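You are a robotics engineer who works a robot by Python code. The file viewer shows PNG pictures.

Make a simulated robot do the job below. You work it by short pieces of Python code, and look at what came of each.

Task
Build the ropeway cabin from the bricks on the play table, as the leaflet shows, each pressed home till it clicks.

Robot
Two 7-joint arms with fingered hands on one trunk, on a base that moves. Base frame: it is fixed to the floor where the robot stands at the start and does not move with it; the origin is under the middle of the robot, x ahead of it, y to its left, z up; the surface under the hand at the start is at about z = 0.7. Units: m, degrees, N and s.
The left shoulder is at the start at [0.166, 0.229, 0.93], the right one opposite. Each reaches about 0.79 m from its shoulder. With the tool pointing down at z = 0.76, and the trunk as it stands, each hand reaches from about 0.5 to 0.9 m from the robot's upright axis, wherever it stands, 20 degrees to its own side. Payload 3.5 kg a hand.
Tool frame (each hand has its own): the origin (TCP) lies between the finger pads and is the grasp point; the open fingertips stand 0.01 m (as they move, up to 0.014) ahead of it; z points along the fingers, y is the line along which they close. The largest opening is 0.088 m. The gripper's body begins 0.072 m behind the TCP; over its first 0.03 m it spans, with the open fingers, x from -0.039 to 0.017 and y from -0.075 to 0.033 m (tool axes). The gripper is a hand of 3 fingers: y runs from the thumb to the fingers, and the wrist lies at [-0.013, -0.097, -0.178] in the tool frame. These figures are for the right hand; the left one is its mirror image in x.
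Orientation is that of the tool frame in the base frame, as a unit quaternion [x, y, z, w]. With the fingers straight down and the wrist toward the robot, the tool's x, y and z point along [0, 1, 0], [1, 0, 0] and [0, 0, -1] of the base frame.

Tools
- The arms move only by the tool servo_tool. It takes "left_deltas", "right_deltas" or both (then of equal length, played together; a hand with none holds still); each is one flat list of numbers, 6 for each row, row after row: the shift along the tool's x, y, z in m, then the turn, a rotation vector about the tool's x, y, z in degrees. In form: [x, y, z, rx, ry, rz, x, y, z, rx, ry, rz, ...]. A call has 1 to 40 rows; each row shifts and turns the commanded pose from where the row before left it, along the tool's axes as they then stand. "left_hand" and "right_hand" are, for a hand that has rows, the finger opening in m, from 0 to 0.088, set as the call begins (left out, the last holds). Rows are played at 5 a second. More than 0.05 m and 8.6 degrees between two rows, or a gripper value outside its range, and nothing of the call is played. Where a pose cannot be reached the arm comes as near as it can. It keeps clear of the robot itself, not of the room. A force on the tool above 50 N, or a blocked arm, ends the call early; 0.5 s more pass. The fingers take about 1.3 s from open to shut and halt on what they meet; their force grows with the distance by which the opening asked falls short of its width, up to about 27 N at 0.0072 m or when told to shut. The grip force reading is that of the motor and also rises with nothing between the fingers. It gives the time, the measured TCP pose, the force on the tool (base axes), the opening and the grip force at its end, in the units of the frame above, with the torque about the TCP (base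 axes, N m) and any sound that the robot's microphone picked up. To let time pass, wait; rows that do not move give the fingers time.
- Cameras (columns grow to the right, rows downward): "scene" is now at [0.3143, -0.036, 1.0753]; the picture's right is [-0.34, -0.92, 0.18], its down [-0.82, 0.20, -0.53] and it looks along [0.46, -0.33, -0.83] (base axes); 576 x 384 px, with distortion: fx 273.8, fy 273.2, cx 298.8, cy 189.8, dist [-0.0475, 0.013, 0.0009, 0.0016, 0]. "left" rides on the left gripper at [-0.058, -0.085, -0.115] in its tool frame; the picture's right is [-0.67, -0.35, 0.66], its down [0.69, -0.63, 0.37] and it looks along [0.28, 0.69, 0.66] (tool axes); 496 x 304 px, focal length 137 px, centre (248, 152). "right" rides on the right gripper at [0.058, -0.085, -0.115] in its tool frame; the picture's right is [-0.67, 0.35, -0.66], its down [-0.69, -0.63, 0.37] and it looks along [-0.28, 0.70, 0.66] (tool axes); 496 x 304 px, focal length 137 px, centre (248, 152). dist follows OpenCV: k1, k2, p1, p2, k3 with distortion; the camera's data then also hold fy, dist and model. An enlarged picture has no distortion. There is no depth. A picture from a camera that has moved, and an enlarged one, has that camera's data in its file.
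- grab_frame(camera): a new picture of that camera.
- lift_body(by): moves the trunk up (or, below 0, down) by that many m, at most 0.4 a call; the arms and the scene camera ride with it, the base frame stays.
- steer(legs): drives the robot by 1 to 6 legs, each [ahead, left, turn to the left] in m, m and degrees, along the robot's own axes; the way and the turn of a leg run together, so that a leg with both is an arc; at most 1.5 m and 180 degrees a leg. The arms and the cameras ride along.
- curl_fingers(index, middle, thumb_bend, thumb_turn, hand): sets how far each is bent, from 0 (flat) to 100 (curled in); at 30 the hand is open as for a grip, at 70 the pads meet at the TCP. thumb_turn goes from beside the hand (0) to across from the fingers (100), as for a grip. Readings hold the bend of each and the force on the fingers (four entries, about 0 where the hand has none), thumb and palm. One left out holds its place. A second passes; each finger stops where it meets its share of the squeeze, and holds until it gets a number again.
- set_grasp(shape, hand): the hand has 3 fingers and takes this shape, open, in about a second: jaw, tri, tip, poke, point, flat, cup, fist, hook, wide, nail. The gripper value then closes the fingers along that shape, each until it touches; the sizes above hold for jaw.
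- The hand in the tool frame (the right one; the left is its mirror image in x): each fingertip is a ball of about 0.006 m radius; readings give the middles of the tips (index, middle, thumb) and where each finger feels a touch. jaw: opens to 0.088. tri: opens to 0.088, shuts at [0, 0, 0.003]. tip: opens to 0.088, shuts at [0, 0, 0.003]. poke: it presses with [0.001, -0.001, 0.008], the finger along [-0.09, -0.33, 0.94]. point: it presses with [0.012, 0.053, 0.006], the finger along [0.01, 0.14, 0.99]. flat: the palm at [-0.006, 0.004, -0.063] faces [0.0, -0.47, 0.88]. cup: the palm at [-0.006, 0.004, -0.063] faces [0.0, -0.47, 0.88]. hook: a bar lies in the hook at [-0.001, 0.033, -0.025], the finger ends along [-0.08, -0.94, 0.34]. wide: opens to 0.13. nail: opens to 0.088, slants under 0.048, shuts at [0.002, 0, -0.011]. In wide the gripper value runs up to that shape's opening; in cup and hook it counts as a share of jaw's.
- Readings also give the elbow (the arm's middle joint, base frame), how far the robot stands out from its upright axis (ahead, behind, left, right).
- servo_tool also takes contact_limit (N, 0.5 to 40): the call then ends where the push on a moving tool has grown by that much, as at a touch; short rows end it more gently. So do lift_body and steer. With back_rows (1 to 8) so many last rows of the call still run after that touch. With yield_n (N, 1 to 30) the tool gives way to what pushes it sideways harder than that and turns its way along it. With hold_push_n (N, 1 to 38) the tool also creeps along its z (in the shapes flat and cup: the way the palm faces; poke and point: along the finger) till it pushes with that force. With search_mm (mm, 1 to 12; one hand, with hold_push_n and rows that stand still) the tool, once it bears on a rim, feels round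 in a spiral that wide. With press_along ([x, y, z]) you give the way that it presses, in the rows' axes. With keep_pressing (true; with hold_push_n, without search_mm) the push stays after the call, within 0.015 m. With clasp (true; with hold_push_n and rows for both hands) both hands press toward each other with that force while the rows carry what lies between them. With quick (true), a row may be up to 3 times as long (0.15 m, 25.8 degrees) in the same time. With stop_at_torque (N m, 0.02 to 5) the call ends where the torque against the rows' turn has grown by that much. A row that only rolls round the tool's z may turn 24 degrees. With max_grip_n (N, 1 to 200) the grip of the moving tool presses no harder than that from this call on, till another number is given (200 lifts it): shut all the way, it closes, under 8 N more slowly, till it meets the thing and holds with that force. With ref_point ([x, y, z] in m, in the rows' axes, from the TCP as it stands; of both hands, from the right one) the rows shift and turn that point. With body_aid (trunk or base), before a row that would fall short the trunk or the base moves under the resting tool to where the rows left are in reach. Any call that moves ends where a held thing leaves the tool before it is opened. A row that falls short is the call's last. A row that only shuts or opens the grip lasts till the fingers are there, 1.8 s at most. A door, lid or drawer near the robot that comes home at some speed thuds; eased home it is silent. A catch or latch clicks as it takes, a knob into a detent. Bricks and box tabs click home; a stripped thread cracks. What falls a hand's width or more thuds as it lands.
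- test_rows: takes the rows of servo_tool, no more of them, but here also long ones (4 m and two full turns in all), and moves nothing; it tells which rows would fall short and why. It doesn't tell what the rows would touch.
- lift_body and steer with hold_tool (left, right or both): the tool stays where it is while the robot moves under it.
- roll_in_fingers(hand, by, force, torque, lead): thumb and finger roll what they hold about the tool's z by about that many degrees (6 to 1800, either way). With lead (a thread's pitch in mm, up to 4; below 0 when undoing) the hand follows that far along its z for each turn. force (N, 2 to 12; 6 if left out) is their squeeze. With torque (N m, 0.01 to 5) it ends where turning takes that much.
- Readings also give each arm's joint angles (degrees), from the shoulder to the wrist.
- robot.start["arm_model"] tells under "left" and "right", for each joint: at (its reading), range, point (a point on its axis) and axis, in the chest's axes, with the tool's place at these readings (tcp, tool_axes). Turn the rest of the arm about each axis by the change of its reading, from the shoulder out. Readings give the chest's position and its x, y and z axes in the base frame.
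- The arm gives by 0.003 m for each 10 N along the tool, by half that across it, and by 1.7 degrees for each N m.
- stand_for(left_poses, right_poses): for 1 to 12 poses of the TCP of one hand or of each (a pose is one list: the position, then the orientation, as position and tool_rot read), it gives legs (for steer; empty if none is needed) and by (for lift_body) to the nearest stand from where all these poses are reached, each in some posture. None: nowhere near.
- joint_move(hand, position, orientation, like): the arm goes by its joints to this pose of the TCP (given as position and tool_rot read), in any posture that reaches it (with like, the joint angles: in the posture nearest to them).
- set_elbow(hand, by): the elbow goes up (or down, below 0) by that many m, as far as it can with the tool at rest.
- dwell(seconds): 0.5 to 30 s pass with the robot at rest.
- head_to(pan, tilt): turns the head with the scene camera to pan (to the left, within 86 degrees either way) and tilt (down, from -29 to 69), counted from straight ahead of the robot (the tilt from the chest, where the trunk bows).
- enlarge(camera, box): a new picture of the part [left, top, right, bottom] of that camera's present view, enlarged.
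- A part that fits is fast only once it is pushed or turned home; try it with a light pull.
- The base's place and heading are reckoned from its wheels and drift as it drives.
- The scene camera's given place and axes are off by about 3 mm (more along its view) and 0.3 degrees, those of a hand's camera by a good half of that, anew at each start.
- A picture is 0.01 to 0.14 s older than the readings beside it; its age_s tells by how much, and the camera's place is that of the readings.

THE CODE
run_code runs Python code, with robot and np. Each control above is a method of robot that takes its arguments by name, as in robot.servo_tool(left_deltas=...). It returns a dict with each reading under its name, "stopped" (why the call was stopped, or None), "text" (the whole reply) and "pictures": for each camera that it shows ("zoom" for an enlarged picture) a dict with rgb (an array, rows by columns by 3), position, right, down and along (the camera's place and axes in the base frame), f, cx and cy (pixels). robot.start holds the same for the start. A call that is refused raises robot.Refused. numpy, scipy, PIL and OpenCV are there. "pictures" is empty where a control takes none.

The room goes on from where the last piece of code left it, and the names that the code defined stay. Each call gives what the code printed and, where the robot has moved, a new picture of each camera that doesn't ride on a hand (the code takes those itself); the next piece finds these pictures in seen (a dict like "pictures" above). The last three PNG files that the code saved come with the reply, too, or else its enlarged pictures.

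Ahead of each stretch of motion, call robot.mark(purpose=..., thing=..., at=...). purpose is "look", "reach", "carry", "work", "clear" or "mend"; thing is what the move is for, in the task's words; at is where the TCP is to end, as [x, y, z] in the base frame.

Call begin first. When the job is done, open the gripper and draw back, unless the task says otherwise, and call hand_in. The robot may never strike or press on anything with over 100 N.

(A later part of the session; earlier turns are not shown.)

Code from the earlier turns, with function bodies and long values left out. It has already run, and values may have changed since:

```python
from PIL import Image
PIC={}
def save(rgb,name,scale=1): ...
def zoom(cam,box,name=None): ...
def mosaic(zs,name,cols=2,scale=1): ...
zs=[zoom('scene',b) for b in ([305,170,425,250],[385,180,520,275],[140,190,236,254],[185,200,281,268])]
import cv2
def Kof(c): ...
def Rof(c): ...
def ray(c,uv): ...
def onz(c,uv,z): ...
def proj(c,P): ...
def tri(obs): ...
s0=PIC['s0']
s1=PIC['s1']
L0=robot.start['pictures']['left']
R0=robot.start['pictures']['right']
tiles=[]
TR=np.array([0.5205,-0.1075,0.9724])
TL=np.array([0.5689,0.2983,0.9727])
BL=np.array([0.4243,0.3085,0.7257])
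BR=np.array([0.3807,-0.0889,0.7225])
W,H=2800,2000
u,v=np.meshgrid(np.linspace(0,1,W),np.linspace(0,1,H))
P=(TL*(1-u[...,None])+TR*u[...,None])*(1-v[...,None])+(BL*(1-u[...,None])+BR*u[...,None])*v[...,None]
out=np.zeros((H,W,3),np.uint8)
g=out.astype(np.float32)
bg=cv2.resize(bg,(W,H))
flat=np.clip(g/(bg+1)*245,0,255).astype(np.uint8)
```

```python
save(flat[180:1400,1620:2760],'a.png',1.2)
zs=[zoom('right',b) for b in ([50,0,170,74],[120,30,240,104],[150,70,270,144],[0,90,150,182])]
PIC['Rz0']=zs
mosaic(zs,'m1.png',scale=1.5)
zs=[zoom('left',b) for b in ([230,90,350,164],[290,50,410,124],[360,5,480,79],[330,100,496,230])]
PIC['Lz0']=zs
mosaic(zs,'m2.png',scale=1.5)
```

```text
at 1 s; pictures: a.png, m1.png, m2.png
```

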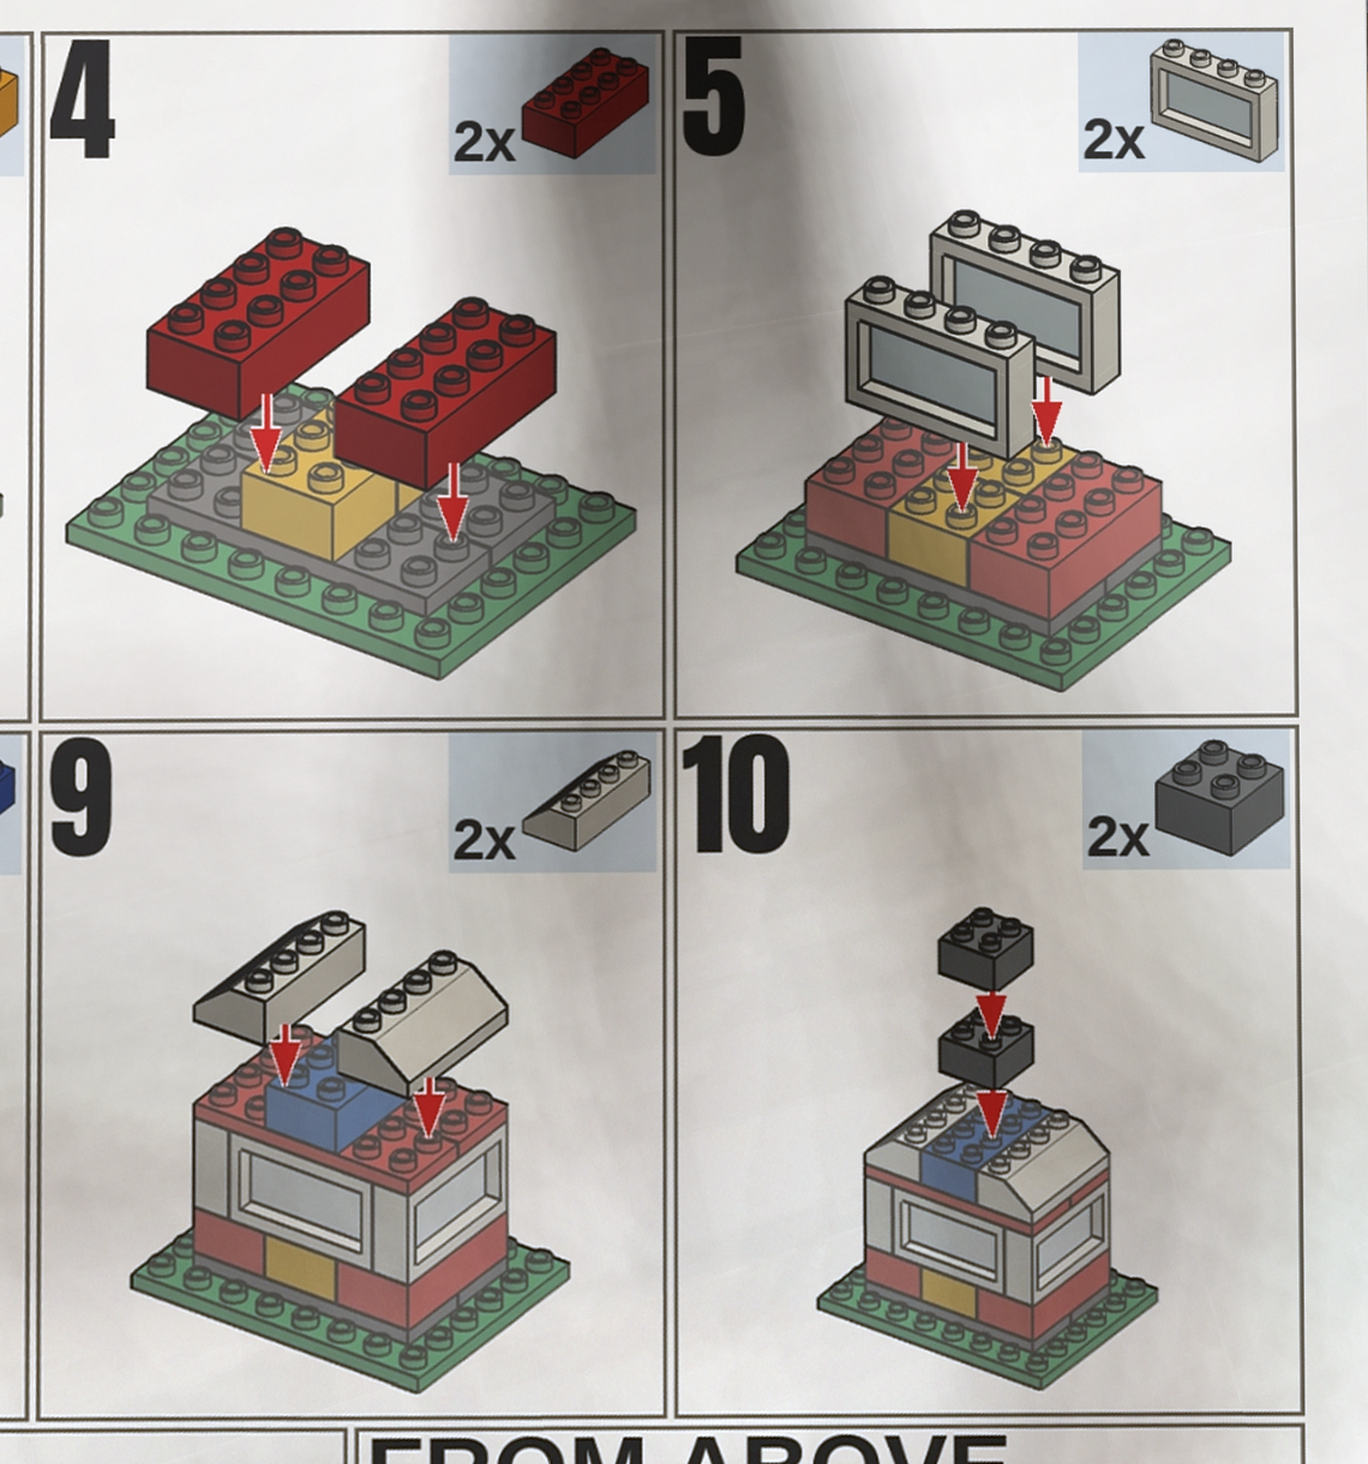

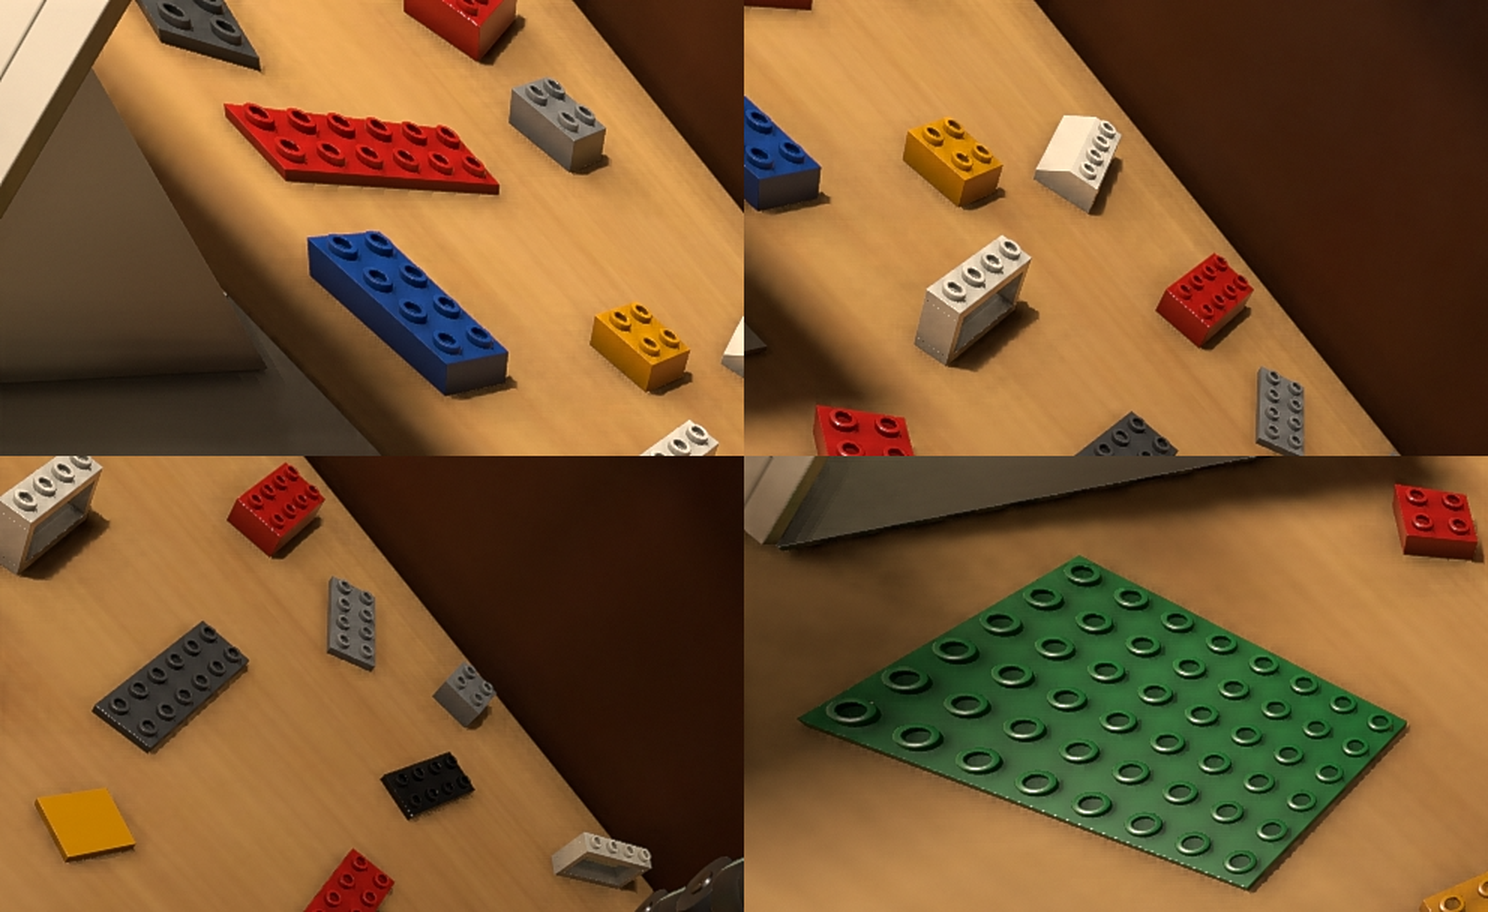

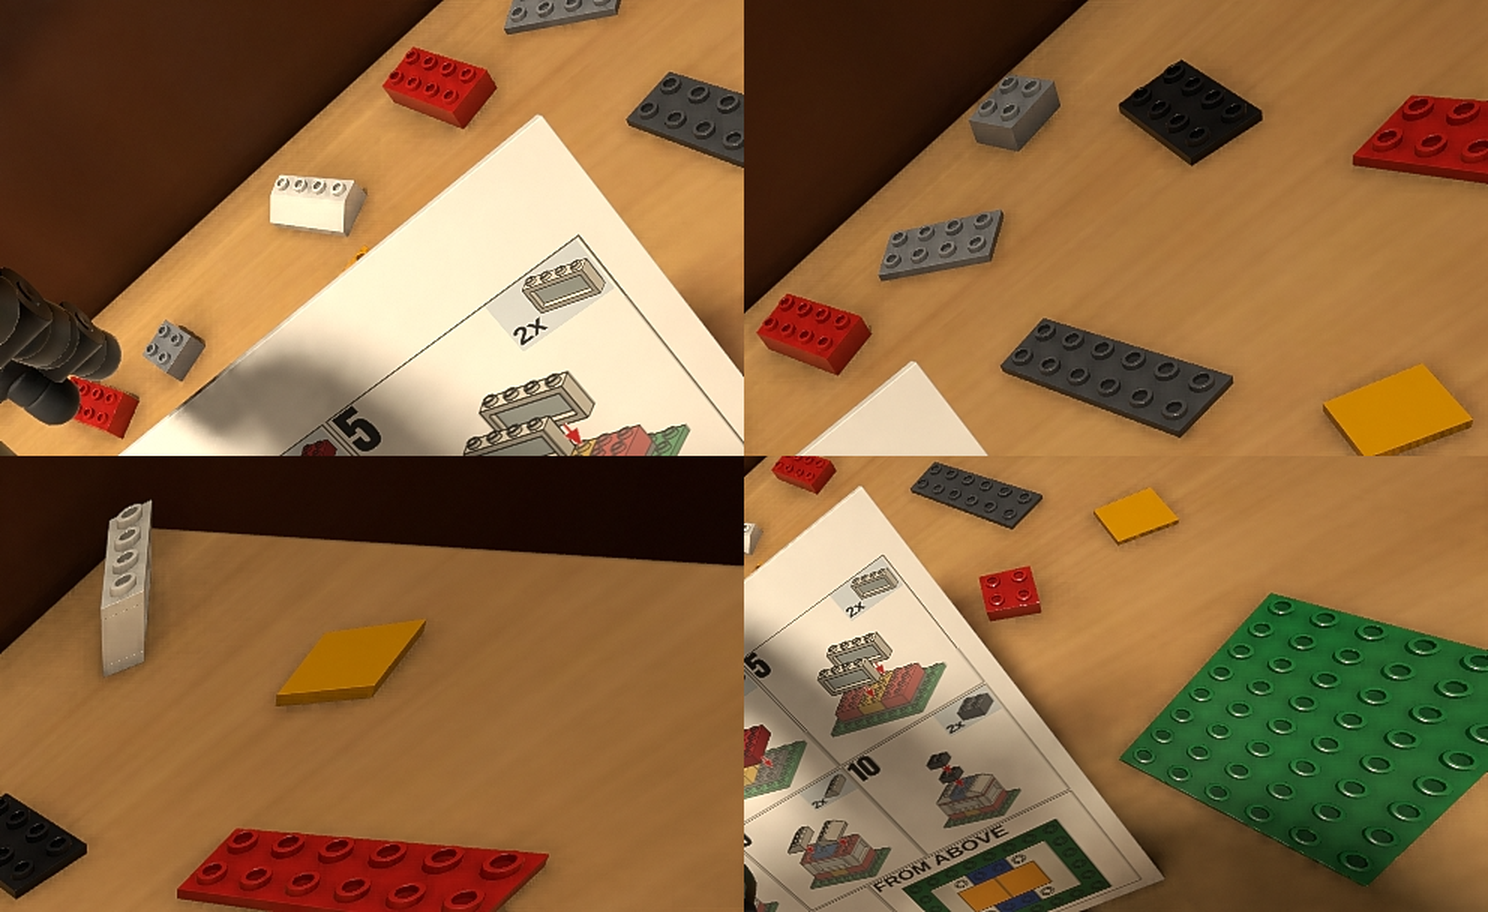

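```python
import os
print(os.cpu_count())
print([m for m in dir(robot) if not m.startswith('_')])
# correspondences for table height
print('plate c1',tri([(s0,(284,239)),(L0,(783/2,372/2)),(R0,(135/2,220/2))]))
print('plate c2',tri([(s0,(349,205)),(L0,(868/2,279/2)),(R0,(266/2,288/2))]))
print('plate c3',tri([(s0,(387,253)),(R0,(203/2,354/2))]))
print('plate c4',tri([(s0,(322,298)),(L0,(922/2,444/2)),(R0,(22/2,287/2))]))
print('table FR',tri([(s0,(391,60)),(L0,(775/2,35/2))]))
zt=0.72
print('table s0',onz(s0,[(532,304),(391,60),(215,383),(270,57)],zt))
print('table s1',onz(s1,[(0,253),(215,383),(0,168),(120,72)],zt))
print('floor/wall s0',onz(s0,[(459,175),(575,155)],0))
print('floor/wall R0',onz(R0,[(437/2,385/2),(690/2,607/2)],0))
print('stand R0',onz(R0,[(245/2,174/2),(15/2,217/2)],zt))
names={'red26B':(215,47),'blue':(231,100),'yelB':(306,110),'slopeB':(348,112),'win3':(313,156),'red24A':(388,157),'grey24':(413,194),'greyA':(451,216),'dark26A':(355,214),'black':(438,246),'red26A':(406,291),'tileB':(463,299),'tileA':(326,259),'red22':(278,205),'yelA':(294,366),'slopeA':(376,354),'win1':(168,459),'win2':(289,490),'win4':(494,271),'greyB':(280,39),'red24B':(248,3),'dark26B':(162,5)}
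for k,v in names.items(): print(k,onz(R0,[(v[0]/2,v[1]/2)],zt+0.012)[0].round(3))
```

```text
2
['Refused', 'start']
plate c1 (array([ 0.43527141, -0.12996139,  0.71123596]), [array([1.2, 4.1]), array([-0.3, -0.6]), array([ 2.1, -1.6])])
plate c2 (array([ 0.46307987, -0.25233653,  0.70766968]), [array([1.4, 3.4]), array([-0.6, -0.2]), array([ 1.6, -1.5])])
plate c3 (array([ 0.3724359, -0.2742035,  0.7079519]), [array([1.5, 3.4]), array([ 2.6, -2.1])])
plate c4 (array([ 0.3436006 , -0.15150474,  0.70908097]), [array([0.9, 5. ]), array([ 0.3, -0.9]), array([ 4.3, -2.2])])
table FR (array([ 0.7333962 , -0.45201004,  0.78589476]), [array([-1.7, -0.1]), array([ 1.8, -1.4])])
table s0 [[ 0.23699106 -0.45077632  0.72      ]
 [ 0.82801333 -0.55169486  0.72      ]
 [ 0.30520789 -0.00585569  0.72      ]
 [ 0.86008366 -0.23538294  0.72      ]]
table s1 [[0.3560693  0.59896373 0.72      ]
 [0.28399906 0.1568764  0.72      ]
 [0.51789889 0.79306668 0.72      ]
 [0.87951097 0.72393287 0.72      ]]
floor/wall s0 [[ 0.77993503 -1.4119544   0.        ]
 [ 0.71111822 -2.51545034  0.        ]]
floor/wall R0 [[ 0.83606189 -0.78120092  0.        ]
 [ 0.75737079 -3.16725915  0.        ]]
stand R0 [[ 0.55193577 -0.12528726  0.72      ]
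 [ 0.37405189 -0.10425831  0.72      ]]
red26B [0.666 0.041 0.732]
blue [ 0.616 -0.036  0.732]
yelB [ 0.708 -0.066  0.732]
slopeB [ 0.784 -0.082  0.732]
win3 [ 0.647 -0.136  0.732]
red24A [ 0.78  -0.179  0.732]
grey24 [ 0.758 -0.259  0.732]
greyA [ 0.799 -0.335  0.732]
dark26A [ 0.622 -0.238  0.732]
black [ 0.706 -0.361  0.732]
red26A [ 0.579 -0.376  0.732]
tileB [ 0.653 -0.461  0.732]
tileA [ 0.528 -0.27   0.732]
red22 [ 0.542 -0.182  0.732]
yelA [ 0.4   -0.345  0.732]
slopeA [ 0.469 -0.405  0.732]
win1 [ 0.29  -0.332  0.732]
win2 [ 0.309 -0.428  0.732]
win4 [ 0.778 -0.483  0.732]
greyB [0.784 0.057 0.732]
red24B [0.787 0.118 0.732]
dark26B [0.652 0.098 0.732]
at 1 s; pictures: none, as the robot has not moved
```

```python
lib=r'''
import numpy as np, cv2
from scipy.spatial.transform import Rotation as Rot
from scipy.optimize import minimize, least_squares
from scipy import ndimage
from PIL import Image
G=dict(p=0.016,hb=0.0192,hp=0.0064,rs=0.0048,ri=0.0030,hs=0.0034,gap=0.0001)
def Rz(a):
    a=np.radians(a);return np.array([[np.cos(a),-np.sin(a),0],[np.sin(a),np.cos(a),0],[0,0,1.]])
def mkT(R,p):
    T=np.eye(4);T[:3,:3]=R;T[:3,3]=p;return T
def Txy(x,y,z,yaw): return mkT(Rz(yaw),[x,y,z])
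def inv(T): return mkT(T[:3,:3].T,-T[:3,:3].T@T[:3,3])
def app(T,P): return np.asarray(P)@T[:3,:3].T+T[:3,3]
def dT(v): return mkT(Rot.from_rotvec(v[3:6]).as_matrix(),v[:3])
def yawof(T): return np.degrees(np.arctan2(T[1,0],T[0,0]))
def show6(T):
    e=Rot.from_matrix(T[:3,:3]).as_euler('ZYX',degrees=True)
    return 'xyz(mm) %s ypr %s'%(np.round(T[:3,3]*1000,2),np.round(e,2))
KINDS={'base':(8,6,1,'b'),'p26':(6,2,1,'b'),'p24':(4,2,1,'b'),'b22':(2,2,3,'b'),'b24':(4,2,3,'b'),'win':(4,1,6,'w'),'slope':(4,2,3,'s'),'tile':(2,2,1,'t')}
class Part:
    def __init__(s,kind):
        nx,ny,nh,k=KINDS[kind];s.kind=kind;p=G['p']
        a=nx*p/2-G['gap'];b=ny*p/2-G['gap'];h=nh*G['hp'];s.a,s.b,s.h=a,b,h
        if k=='s': prof=[(-b,0),(b,0),(b,h),(0,h),(-b,G.get('lip',0.0034))]
        else: prof=[(-b,0),(b,0),(b,h),(-b,h)]
        n=len(prof);s.planes=[(np.array([1.,0,0]),a),(np.array([-1.,0,0]),a)]
        for i in range(n):
            (y0,z0),(y1,z1)=prof[i],prof[(i+1)%n]
            nn=np.array([0,z1-z0,-(y1-y0)]);nn=nn/np.linalg.norm(nn);s.planes.append((nn,nn@[0,y0,z0]))
        segs=[]
        for i in range(n):
            (y0,z0),(y1,z1)=prof[i],prof[(i+1)%n]
            segs+=[((-a,y0,z0),(a,y0,z0)),((a,y0,z0),(a,y1,z1)),((-a,y0,z0),(-a,y1,z1))]
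        s.segs=segs
        st=[((i-(nx-1)/2)*p,(j-(ny-1)/2)*p) for i in range(nx) for j in range(ny)]
        if k=='t': st=[]
        if k=='s': st=[q for q in st if q[1]>0]
        s.studs=np.array(st).reshape(-1,2)
        P=[];D=[];L=[]
        for A,B in segs:
            A=np.array(A);B=np.array(B);l=np.linalg.norm(B-A);m=max(2,int(l/0.0012))
            for t in (np.arange(m)+.5)/m:
                P.append(A+(B-A)*t);D.append((B-A)/l);L.append(1 if (A[2]==0 and B[2]==0) else 0)
        for x,y in st:
            for r,z,m,lab in ((G['rs'],h+G['hs'],20,2),(G['ri'],h+G['hs'],14,3),(G['rs'],h,16,4)):
                for t in np.arange(m)*2*np.pi/m:
                    P.append([x+r*np.cos(t),y+r*np.sin(t),z]);D.append([-np.sin(t),np.cos(t),0]);L.append(lab)
        s.P=np.array(P);s.D=np.array(D);s.L=np.array(L)
    def blocks(s,P,C,studs=True):
        # P: points, C: camera, both local. True where the line of sight runs through this part
        d=C-P;n=np.linalg.norm(d,axis=1);d=d/n[:,None]
        t0=np.zeros(len(P));t1=n.copy();e=0.00012
        for nn,c in s.planes:
            den=d@nn;num=(c-e)-P@nn
            with np.errstate(divide='ignore',invalid='ignore'): t=num/den
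            t1=np.where(den>1e-9,np.minimum(t1,t),t1);t0=np.where(den<-1e-9,np.maximum(t0,t),t0)
            t1=np.where((np.abs(den)<=1e-9)&(num<0),-1,t1)
        hit=t1>t0
        if studs and len(s.studs):
            with np.errstate(divide='ignore',invalid='ignore'):
                ta=(s.h-0.001-P[:,2])/d[:,2];tb=(s.h+G['hs']-e-P[:,2])/d[:,2]
            lo=np.maximum(np.minimum(ta,tb),0);hi=np.maximum(ta,tb)
            dd=(d[:,:2]**2).sum(1)+1e-12
            for q in s.studs:
                t=np.clip(((q-P[:,:2])*d[:,:2]).sum(1)/dd,lo,np.maximum(hi,lo))
                hit|=(hi>lo)&(((P[:,:2]+d[:,:2]*t[:,None]-q)**2).sum(1)<(G['rs']-e)**2)
        return hit
_PC={}
def part(k):
    if k not in _PC:_PC[k]=Part(k)
    return _PC[k]
def camT(c):
    R=np.array([c['right'],c['down'],c['along']],float).T
    u,_,vt=np.linalg.svd(R);return mkT(u@vt,c['position'])
def cT(c): return c['T'] if 'T' in c else camT(c)
def pj(c,P,Tc=None):
    q=app(inv(cT(c) if Tc is None else Tc),np.asarray(P,float).reshape(-1,3))
    return np.c_[c['f']*q[:,0]/q[:,2]+c['cx']+PP,c['f']*q[:,1]/q[:,2]+c['cy']+PP]
PP=0.0
def capsule_block(P,C,caps):
    hit=np.zeros(len(P),bool);d=C-P;n=np.linalg.norm(d,axis=1);d=d/n[:,None]
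    for q,r in caps:
        t=np.clip(((q-P)*d).sum(1),0,n);hit|=np.linalg.norm(P+d*t[:,None]-q,axis=1)<r
    return hit
def edges(items,c,occ=(),balls=()):
    # items: [(kind,T)], world edge samples that the camera c sees
    C=cT(c)[:3,3];Ps=[];Ds=[];Ls=[]
    allp=list(items)+list(occ)
    for k,T in items:
        pt=part(k);P=app(T,pt.P);D=pt.D@T[:3,:3].T;L=pt.L
        q=app(inv(cT(c)),P);uv=pj(c,P);H,W=c['rgb'].shape[:2]
        m=(q[:,2]>0.02)&(uv[:,0]>4)&(uv[:,0]<W-5)&(uv[:,1]>4)&(uv[:,1]<H-5)
        if 'mask' in c:
            ii=np.clip(uv.round().astype(int),0,[W-1,H-1]);m&=c['mask'][ii[:,1],ii[:,0]]
        P,D,L=P[m],D[m],L[m]
        for k2,T2 in allp:
            if len(P)==0:break
            Ti=inv(T2);m=~part(k2).blocks(app(Ti,P),app(Ti,C));P,D,L=P[m],D[m],L[m]
        if len(balls) and len(P):
            m=~capsule_block(P,C,balls);P,D,L=P[m],D[m],L[m]
        Ps.append(P);Ds.append(D);Ls.append(L)
    return np.vstack(Ps),np.vstack(Ds),np.concatenate(Ls)
def tens(c,sig):
    key='S%.1f'%sig
    if key not in c:
        g=np.sqrt(c['rgb'].astype(np.float32)+4)
        g=cv2.GaussianBlur(g,(0,0),0.8)
        gx=cv2.Sobel(g,cv2.CV_32F,1,0,ksize=3)/8;gy=cv2.Sobel(g,cv2.CV_32F,0,1,ksize=3)/8
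        S=np.dstack([(gx*gx).sum(2),(gx*gy).sum(2),(gy*gy).sum(2)])
        m=np.sqrt(S[...,0]+S[...,2])+1e-6
        loc=cv2.GaussianBlur(m,(0,0),3)
        S=S/(m*(loc+0.08))[...,None]
        if sig>0: S=cv2.GaussianBlur(S,(0,0),sig)
        c[key]=S
    return c[key]
def samp(S,uv):
    return cv2.remap(S,uv[:,0].astype(np.float32).reshape(1,-1),uv[:,1].astype(np.float32).reshape(1,-1),cv2.INTER_LINEAR,borderMode=cv2.BORDER_CONSTANT)[0]
def normals(c,P,D):
    a=pj(c,P);b=pj(c,P+D*1e-4);t=b-a;t/=np.linalg.norm(t,axis=1)[:,None]+1e-12
    return a,np.c_[-t[:,1],t[:,0]]
def resp(S,uv,n):
    s=samp(S,uv);a=s[:,0]*n[:,0]**2+2*s[:,1]*n[:,0]*n[:,1]+s[:,2]*n[:,1]**2
    return a-0.5*(s[:,0]+s[:,2]-a)
def coarse(items,c,rad=40,yaws=(0,),occ=(),balls=(),sig=1.5,step=2):
    # image shift and yaw of the group that gives the best edge response; gives world transform (horizontal)
    cen=np.mean([app(T,[0,0,part(k).h]) for k,T in items],axis=0);S=tens(c,sig);best=(-1e9,)
    sh=np.array([(i,j) for i in range(-rad,rad+1,step) for j in range(-rad,rad+1,step)],float)
    for yw in yaws:
        M=mkT(Rz(yw),cen-Rz(yw)@cen)
        P,D,L=edges([(k,M@T) for k,T in items],c,occ,balls)
        if len(P)>400:
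            i=np.random.RandomState(0).choice(len(P),400,replace=False);P,D=P[i],D[i]
        uv,n=normals(c,P,D)
        U=(uv[None]+sh[:,None]).astype(np.float32)
        s=cv2.remap(S,U[...,0],U[...,1],cv2.INTER_LINEAR,borderMode=cv2.BORDER_CONSTANT)
        a=s[...,0]*n[:,0]**2+2*s[...,1]*n[:,0]*n[:,1]+s[...,2]*n[:,1]**2
        sc=(a-0.5*(s[...,0]+s[...,2]-a)).mean(1);i=sc.argmax()
        if sc[i]>best[0]:best=(sc[i],yw,sh[i],M)
    sc,yw,s,M=best
    u=pj(c,cen)[0]+s;Tc=cT(c);v=Tc[:3,:3]@[(u[0]-c['cx']-PP)/c['f'],(u[1]-c['cy']-PP)/c['f'],1]
    new=Tc[:3,3]+v*(cen[2]-Tc[2,3])/v[2]
    return mkT(np.eye(3),new-cen)@M,sc
def match(c,P,D,rng):
    uv,n=normals(c,P,D);S=tens(c,0)
    o=np.arange(-rng,rng+.01,0.5)
    U=(uv[:,None]+n[:,None]*o[None,:,None]).astype(np.float32)
    s=cv2.remap(S,U[...,0],U[...,1],cv2.INTER_CUBIC,borderMode=cv2.BORDER_CONSTANT)
    a=s[...,0]*n[:,0:1]**2+2*s[...,1]*n[:,0:1]*n[:,1:2]+s[...,2]*n[:,1:2]**2
    a=a-0.7*(s[...,0]+s[...,2]-a)
    pk=np.zeros_like(a,bool);pk[:,1:-1]=(a[:,1:-1]>=a[:,:-2])&(a[:,1:-1]>a[:,2:])
    w=np.where(pk,a*np.exp(-0.5*(o/(rng*0.7))**2),-1);i=np.clip(w.argmax(1),1,len(o)-2);r=np.arange(len(P))
    y0,y1,y2=a[r,i-1],a[r,i],a[r,i+1];ok=(w[r,i]>0)&(y1>0.45)
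    d=o[i]+0.5*np.clip(0.5*(y0-y2)/(y0-2*y1+y2-1e-9),-1,1)
    return uv+n*d[:,None],n,ok,np.clip(y1,0,1.5),d
def fit(items,cams,dof=(0,1,5),occ=(),balls=(),rngs=(5,3.5,2.5,2),frame=None,prior=None,verbose=False,labs=None):
    # rigid motion M of the group; dof in the frame (default: world axes at the group's middle)
    if frame is None: frame=mkT(np.eye(3),np.mean([app(T,[0,0,part(k).h]) for k,T in items],axis=0))
    Fi=inv(frame);dof=list(dof);x=np.zeros(len(dof))
    def Mof(x):
        v=np.zeros(6);v[dof]=x;return frame@dT(v)@Fi
    for rng in rngs:
        M=Mof(x);obs=[];tot=0
        for c in cams:
            P,D,L=edges([(k,M@T) for k,T in items],c,occ,balls)
            if labs is not None:
                m=np.isin(L,labs);P,D,L=P[m],D[m],L[m]
            if len(P)<5:continue
            q,n,ok,w,d=match(c,P,D,rng);tot+=len(P)
            w=w*np.array([1,0.5,1,0.8,0.5])[L]
            obs.append((c,app(inv(M),P[ok]),q[ok],n[ok],np.sqrt(w[ok])))
        def res(x):
            M=Mof(x);r=[((pj(c,app(M,P))-q)*n).sum(1)*w for c,P,q,n,w in obs]
            if prior is not None: r.append(x/np.asarray(prior))
            return np.concatenate(r)
        s=least_squares(res,x,loss='soft_l1',f_scale=0.5,x_scale=[1e-3 if d<3 else 1e-2 for d in dof]);x=s.x
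    r=res(x);sd=np.sqrt(np.diag(np.linalg.pinv(s.jac.T@s.jac)))*1.5
    info=dict(n=len(r),frac=round(len(r)/max(tot,1),2),rms=round(float(np.sqrt(np.mean(r**2))),2),x=np.round([v*1000 if d<3 else np.degrees(v) for v,d in zip(x,dof)],2),sd=np.round([v*1000 if d<3 else np.degrees(v) for v,d in zip(sd,dof)],2))
    return Mof(x),info
def overlay(c,items,occ=(),balls=(),scale=2,col=(0,255,255),gain=1.0):
    im=cv2.resize(np.clip(c['rgb']*gain,0,255).astype(np.uint8),None,fx=scale,fy=scale,interpolation=cv2.INTER_CUBIC)
    if len(items):
        P,D,L=edges(items,c,occ,balls)
        for u in (pj(c,P)+.5)*scale-.5: cv2.circle(im,(int(round(u[0])),int(round(u[1]))),1 if scale>=2 else 0,col,-1)
    return {'rgb':im}
'''
open('lib.py','w').write(lib);exec(lib)
FULL={'left':(496,304),'right':(496,304),'scene':(576,384)}
def zoom_at(cam,full,P,size=None,mag=6):
    W,H=FULL[cam];uv=proj(full,P)
    lo=uv.min(0);hi=uv.max(0);cen=(lo+hi)/2
    w=max(W/mag,(hi[0]-lo[0])*1.0,(hi[1]-lo[1])*W/H);w=min(w,W);h=w*H/W
    w=int(np.ceil(w));h=int(np.ceil(h))
    x0=int(np.clip(round(cen[0]-w/2),0,W-w));y0=int(np.clip(round(cen[1]-h/2),0,H-h))
    z=zoom(cam,[x0,y0,x0+w,y0+h]);z['cam']=cam;return z
def bbox(k,T,m=0.008):
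    p=part(k);return app(T,[(x,y,z) for x in(-p.a-m,p.a+m) for y in (-p.b-m,p.b+m) for z in (0,p.h+0.004)])
Rn=robot.grab_frame(camera='right')['pictures']['right'];Ln=robot.grab_frame(camera='left')['pictures']['left']
TB=Txy(0.4035,-0.202,0.7025,-77)
zR=zoom_at('right',Rn,bbox('base',TB));zL=zoom_at('left',Ln,bbox('base',TB))
o=[]
for z in (zR,zL):
    M,sc=coarse([('base',TB)],z,rad=24,yaws=np.arange(-3,3.1,1));T=M@TB;print(sc,show6(T))
    M,info=fit([('base',T)],[z],dof=(0,1,2,5));T=M@T;print(show6(T),info)
    M,info=fit([('base',T)],[z],dof=range(6));T=M@T;print(show6(T),info)
    o.append(overlay(z,[('base',T)],scale=2))
mosaic(o,'m1.png',cols=1)
```

```text
0.7597414145462972 xyz(mm) [ 398.8  -201.51  702.5 ] ypr [-77.   0.   0.]
xyz(mm) [ 399.08 -200.88  701.13] ypr [-77.14   0.     0.  ] {'n': 2341, 'frac': 0.89, 'rms': 0.57, 'x': array([ 0.28,  0.64, -1.37, -0.14]), 'sd': array([0.05, 0.09, 0.22, 0.04])}
xyz(mm) [ 398.87 -201.34  702.13] ypr [-77.21  -0.64  -0.34] {'n': 2338, 'frac': 0.89, 'rms': 0.54, 'x': array([-0.19, -0.39,  1.  , -0.69,  0.19, -0.07]), 'sd': array([0.06, 0.12, 0.29, 0.15, 0.15, 0.04])}
0.8411938621723425 xyz(mm) [ 402.26 -201.57  702.5 ] ypr [-78.   0.   0.]
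xyz(mm) [ 402.06 -202.07  700.67] ypr [-77.41   0.     0.  ] {'n': 2190, 'frac': 0.94, 'rms': 0.63, 'x': array([-0.2 , -0.5 , -1.83,  0.59]), 'sd': array([0.03, 0.08, 0.24, 0.04])}
xyz(mm) [ 402.03 -201.89  701.06] ypr [-7.744e+01  4.400e-01 -3.000e-02] {'n': 2188, 'frac': 0.94, 'rms': 0.61, 'x': array([-0.02,  0.13,  0.39,  0.43,  0.12, -0.03]), 'sd': array([0.03, 0.1 , 0.3 , 0.18, 0.22, 0.04])}
at 1 s; pictures: m1.png
```

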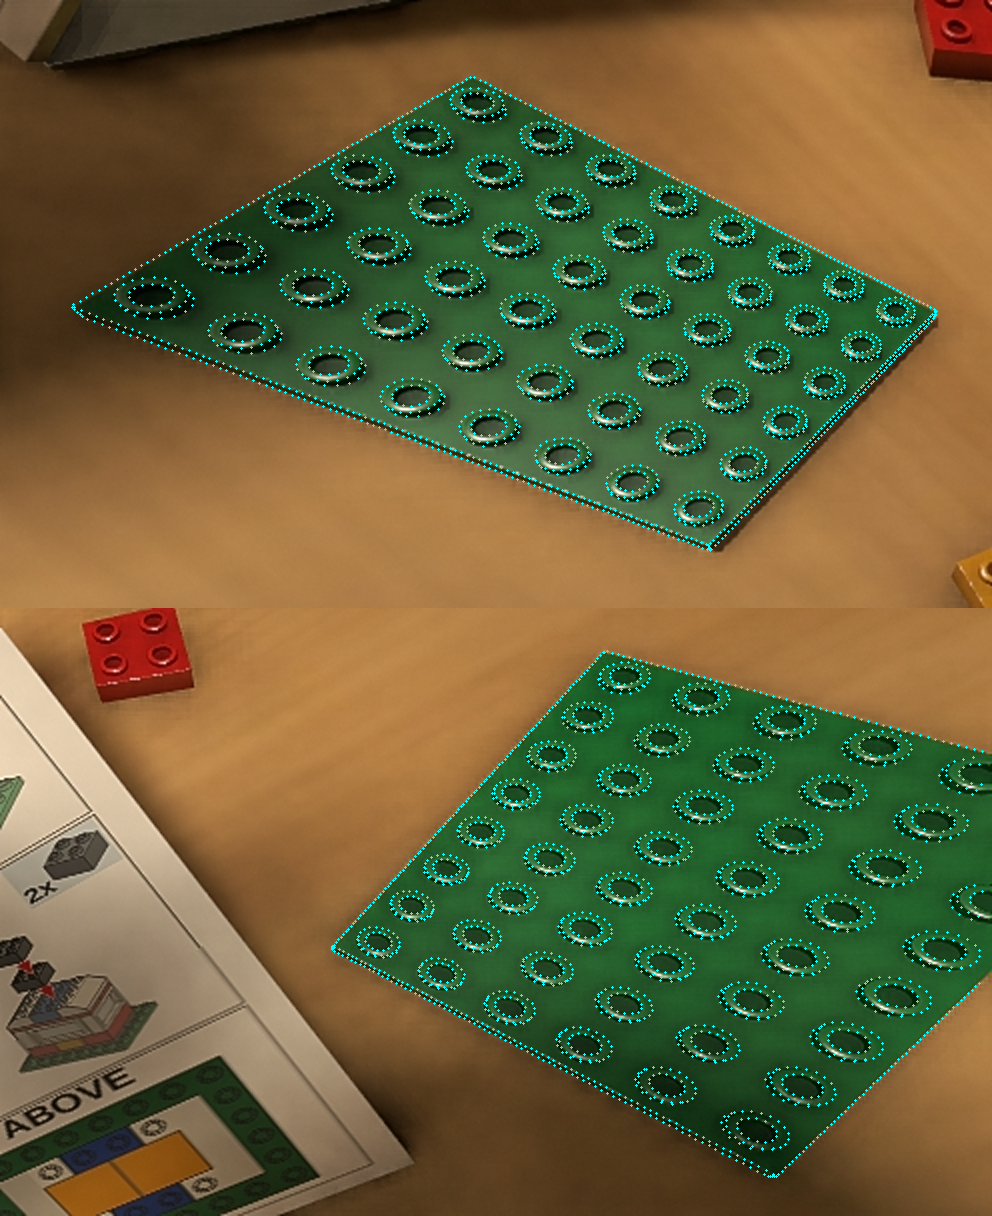

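```python
ZT=0.701
TBASE=Txy(0.4005,-0.2015,ZT,-77.3)
kind={'red26B':'p26','blue':'b24','yelB':'b22','slopeB':'slope','win3':'win','red24A':'b24','grey24':'p24','greyA':'b22','dark26A':'p26','black':'p24','red26A':'p26','tileB':'tile','tileA':'tile','red22':'b22','yelA':'b22','slopeA':'slope','win1':'win','win2':'win','win4':'win','greyB':'b22','red24B':'b24','dark26B':'p26'}
POSE={};o=[];ZR0={}
for nme,v in names.items():
    k=kind[nme];pt=part(k)
    p=onz(R0,[(v[0]/2,v[1]/2)],ZT+pt.h*(0.7 if k=='win' else 1))[0]
    if nme=='red24B': p+=[0,0.01,0]
    if nme=='dark26B': p+=[0,0.03,0]
    T=Txy(p[0],p[1],ZT,0)
    z=zoom_at('right',Rn,bbox(k,T));ZR0[nme]=z
    rng={'b22':90,'tile':90,'slope':360}.get(k,180)
    M,sc=coarse([(k,T)],z,rad=30,yaws=np.arange(0,rng,5),step=3,sig=2.0);T=M@T
    M,sc=coarse([(k,T)],z,rad=5,yaws=np.arange(-5,5.1,1),step=1,sig=1.0);T=M@T
    M,info=fit([(k,T)],[z]);T=M@T;POSE[nme]=T
    print(nme,round(float(sc),2),show6(T),info['frac'],info['rms'])
    ov=overlay(z,[(k,T)],scale=1)['rgb'];c=pj(z,T[:3,3])[0].astype(int)
    x0=int(np.clip(c[0]-140,0,ov.shape[1]-280));y0=int(np.clip(c[1]-110,0,ov.shape[0]-200))
    ov=ov[y0:y0+200,x0:x0+280].copy();cv2.putText(ov,nme,(3,14),0,0.5,(255,255,255),1);o.append({'rgb':ov})
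mosaic(o,'m1.png',cols=5,scale=1.3)
```

```text
red26B 1.08 xyz(mm) [696.    66.71 701.  ] ypr [174.52   0.     0.  ] 0.91 0.81
blue 1.08 xyz(mm) [633.57 -20.33 701.  ] ypr [91.67  0.    0.  ] 0.91 0.84
yelB 1.01 xyz(mm) [728.36 -53.13 701.  ] ypr [8.15 0.   0.  ] 0.94 0.9
slopeB 1.12 xyz(mm) [813.6  -62.69 701.  ] ypr [-151.82    0.      0.  ] 0.91 0.65
win3 1.11 xyz(mm) [ 657.26 -130.93  701.  ] ypr [13.74  0.    0.  ] 0.92 0.64
red24A 0.91 xyz(mm) [ 808.81 -169.52  701.  ] ypr [9.6 0.  0. ] 0.88 0.78
grey24 0.86 xyz(mm) [ 790.43 -251.45  701.  ] ypr [35.73  0.    0.  ] 0.91 0.69
greyA 0.92 xyz(mm) [ 819.99 -334.14  701.  ] ypr [4.58 0.   0.  ] 0.9 0.64
dark26A 0.88 xyz(mm) [ 646.64 -229.36  701.  ] ypr [7.15 0.   0.  ] 0.79 0.61
black 0.86 xyz(mm) [ 734.19 -362.04  701.  ] ypr [164.06   0.     0.  ] 0.81 0.75
red26A 1.04 xyz(mm) [ 600.63 -377.95  701.  ] ypr [6.33 0.   0.  ] 0.93 0.49
tileB 1.18 xyz(mm) [ 676.96 -469.72  701.  ] ypr [13.79  0.    0.  ] 0.96 0.72
tileA 1.17 xyz(mm) [ 544.4  -264.19  701.  ] ypr [66.21  0.    0.  ] 0.95 0.89
red22 1.08 xyz(mm) [ 553.39 -174.32  701.  ] ypr [54.42  0.    0.  ] 0.91 0.6
yelA 1.06 xyz(mm) [ 405.99 -343.87  701.  ] ypr [69.69  0.    0.  ] 0.95 0.61
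slopeA 1.09 xyz(mm) [ 477.34 -409.73  701.  ] ypr [-52.08   0.     0.  ] 0.89 0.78
win1 1.16 xyz(mm) [ 292.79 -332.31  701.  ] ypr [160.61   0.     0.  ] 0.97 0.68
win2 1.17 xyz(mm) [ 310.47 -426.72  701.  ] ypr [49.04  0.    0.  ] 0.93 0.74
win4 1.05 xyz(mm) [ 791.86 -487.96  701.  ] ypr [130.46   0.     0.  ] 0.92 0.56
greyB 1.01 xyz(mm) [808.81  78.65 701.  ] ypr [16.14  0.    0.  ] 0.93 0.76
red24B 1.19 xyz(mm) [825.33 155.48 701.  ] ypr [30.73  0.    0.  ] 0.9 0.55
dark26B 1.19 xyz(mm) [685.85 161.03 701.  ] ypr [70.55  0.    0.  ] 0.94 0.78
at 1 s; pictures: m1.png
```

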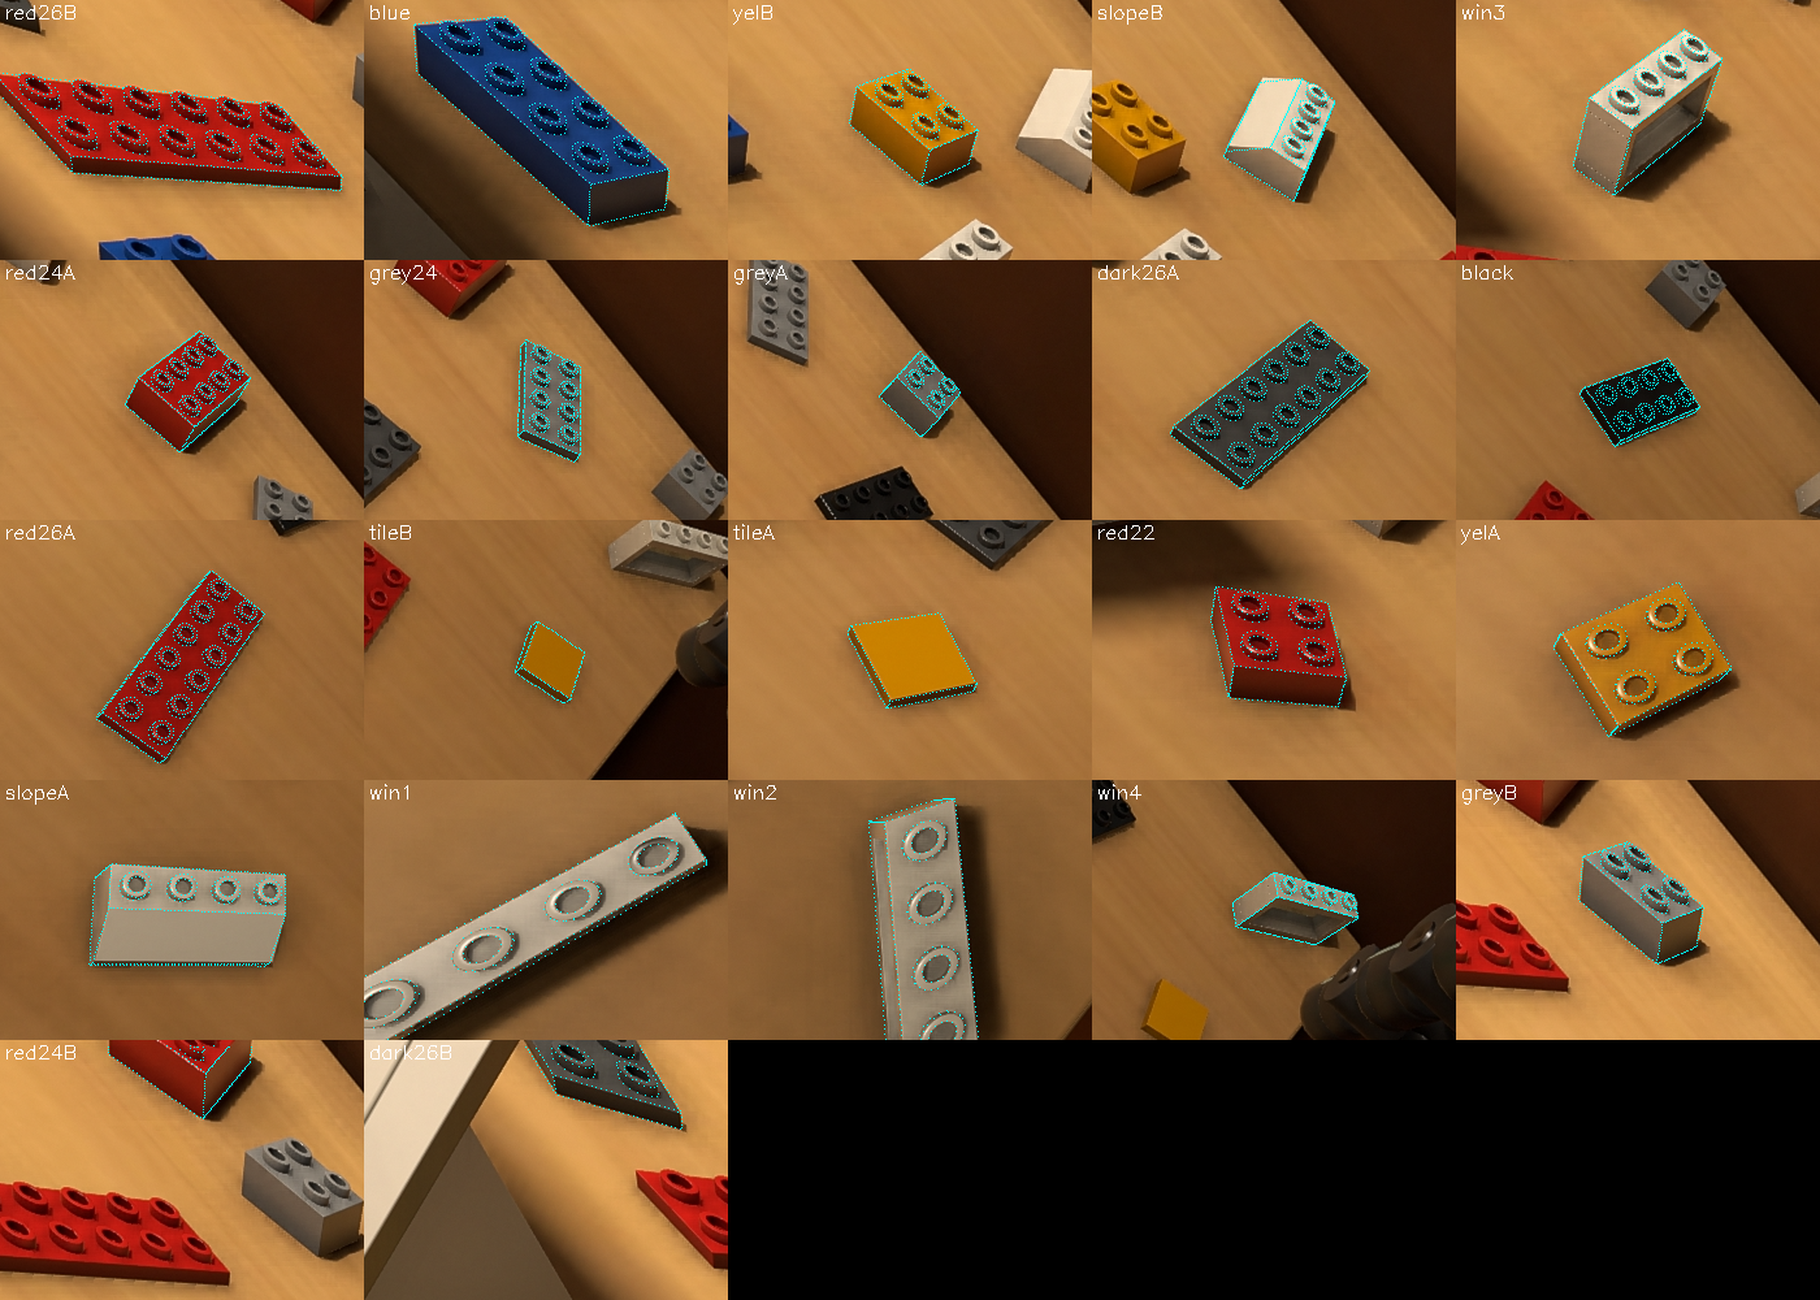

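```python
kin=r'''
AM=robot.start['arm_model']
def chestT(r):
    R=np.array(r['chest axes']).T;u,_,vt=np.linalg.svd(R);return mkT(u@vt,r['chest position'])
class Arm:
    def __init__(s,h):
        m=AM[h];s.h=h;s.q0=np.array(m['at']);s.rng=np.array(m['range']);s.pt=np.array(m['point']);s.ax=np.array(m['axis']);s.ax/=np.linalg.norm(s.ax,axis=1)[:,None]
        u,_,vt=np.linalg.svd(np.array(m['tool_axes']).T);s.T0=mkT(u@vt,m['tcp'])
        s.K=[np.array([[0,-a[2],a[1]],[a[2],0,-a[0]],[-a[1],a[0],0]]) for a in s.ax];s.K2=[k@k for k in s.K]
    def fk(s,q,C):
        R=C[:3,:3].copy();t=C[:3,3].copy();P=np.zeros((7,3));A=np.zeros((7,3));d=np.radians(np.asarray(q)-s.q0);I=np.eye(3)
        for i in range(7):
            P[i]=R@s.pt[i]+t;A[i]=R@s.ax[i]
            R=R@(I+np.sin(d[i])*s.K[i]+(1-np.cos(d[i]))*s.K2[i]);t=P[i]-R@s.pt[i]
        return mkT(R,t)@s.T0,P,A
    def ik(s,T,q,C,it=40,margin=3,null=None):
        q=np.array(q,float)
        for k in range(it):
            F,P,A=s.fk(q,C);e=np.r_[T[:3,3]-F[:3,3],0.2*cv2.Rodrigues(T[:3,:3]@F[:3,:3].T)[0].ravel()]
            err=np.linalg.norm(e)
            if err<2e-4 and (null is None or k>3):break
            J=np.vstack([np.cross(A,F[:3,3]-P).T,0.2*A.T]);act=np.ones(7)
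            for _ in range(3):
                Ja=J*act;dq=Ja.T@np.linalg.solve(Ja@Ja.T+(1e-5+0.02*min(err,0.1)**2*10)*np.eye(6),e)
                nq=q+np.degrees(dq);bad=((nq<s.rng[:,0]+margin)&(dq<0))|((nq>s.rng[:,1]-margin)&(dq>0))
                bad&=(q<=s.rng[:,0]+margin+1e-6)|(q>=s.rng[:,1]-margin-1e-6)
                if not bad.any():break
                act[bad]=0
            m=np.abs(dq).max()
            if m>0.4:dq*=0.4/m
            q=np.clip(q+np.degrees(dq),s.rng[:,0]+margin,s.rng[:,1]-margin)
        return q,err
ARM={'left':Arm('left'),'right':Arm('right')}
def toolT(r,h): return mkT(Rot.from_quat(r[h+'_tool_rot']).as_matrix(),r[h+'_position'])
def down(x,y,z,yaw,pitch=0,roll=0):
    # yaw: heading of the tool's y (thumb to fingers); 0 = wrist toward the robot
    R=Rz(yaw)@np.array([[0,1,0],[1,0,0],[0,0,-1.]])@Rot.from_euler('xy',[pitch,roll],degrees=True).as_matrix()
    return mkT(R,[x,y,z])
'''
open('kin.py','w').write(kin);exec(kin)
C0=chestT(robot.start)
for h in ARM:
    F,P,A=ARM[h].fk(robot.start[h+'_joint angles'],C0);print(h,show6(F));print(P.round(3))
    print('in tool',app(inv(F),P[4:]).round(3),(A[6]@F[:3,:3]).round(2))
zs=[zoom('right',[0,0,200,123]),zoom('left',[280,80,440,240]),zoom('left',[150,190,310,300])]
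PIC['st']=zs
for i,z in enumerate(zs): save(z['rgb'],'z%d.png'%i,2)
```

```text
left xyz(mm) [ 461.81    5.17 1029.67] ypr [9.0050e+01 6.0000e-02 1.7983e+02]
[[0.144 0.174 0.899]
 [0.165 0.229 0.93 ]
 [0.217 0.259 0.998]
 [0.342 0.301 1.165]
 [0.361 0.212 1.194]
 [0.364 0.018 1.207]
 [0.398 0.018 1.163]]
in tool [[ 0.207 -0.1   -0.165]
 [ 0.013 -0.097 -0.178]
 [ 0.013 -0.064 -0.134]] [-0.  -0.6 -0.8]
right xyz(mm) [ 389.26 -417.42 1000.29] ypr [8.9930e+01 3.0000e-02 1.7986e+02]
[[ 0.144 -0.172  0.899]
 [ 0.172 -0.233  0.91 ]
 [ 0.126 -0.302  0.945]
 [ 0.04  -0.469  1.045]
 [ 0.118 -0.471  1.1  ]
 [ 0.292 -0.43   1.178]
 [ 0.325 -0.43   1.134]]
in tool [[-0.054 -0.271 -0.101]
 [-0.013 -0.097 -0.178]
 [-0.013 -0.064 -0.134]] [0.  0.6 0.8]
at 1 s; pictures: z0.png, z1.png, z2.png
```

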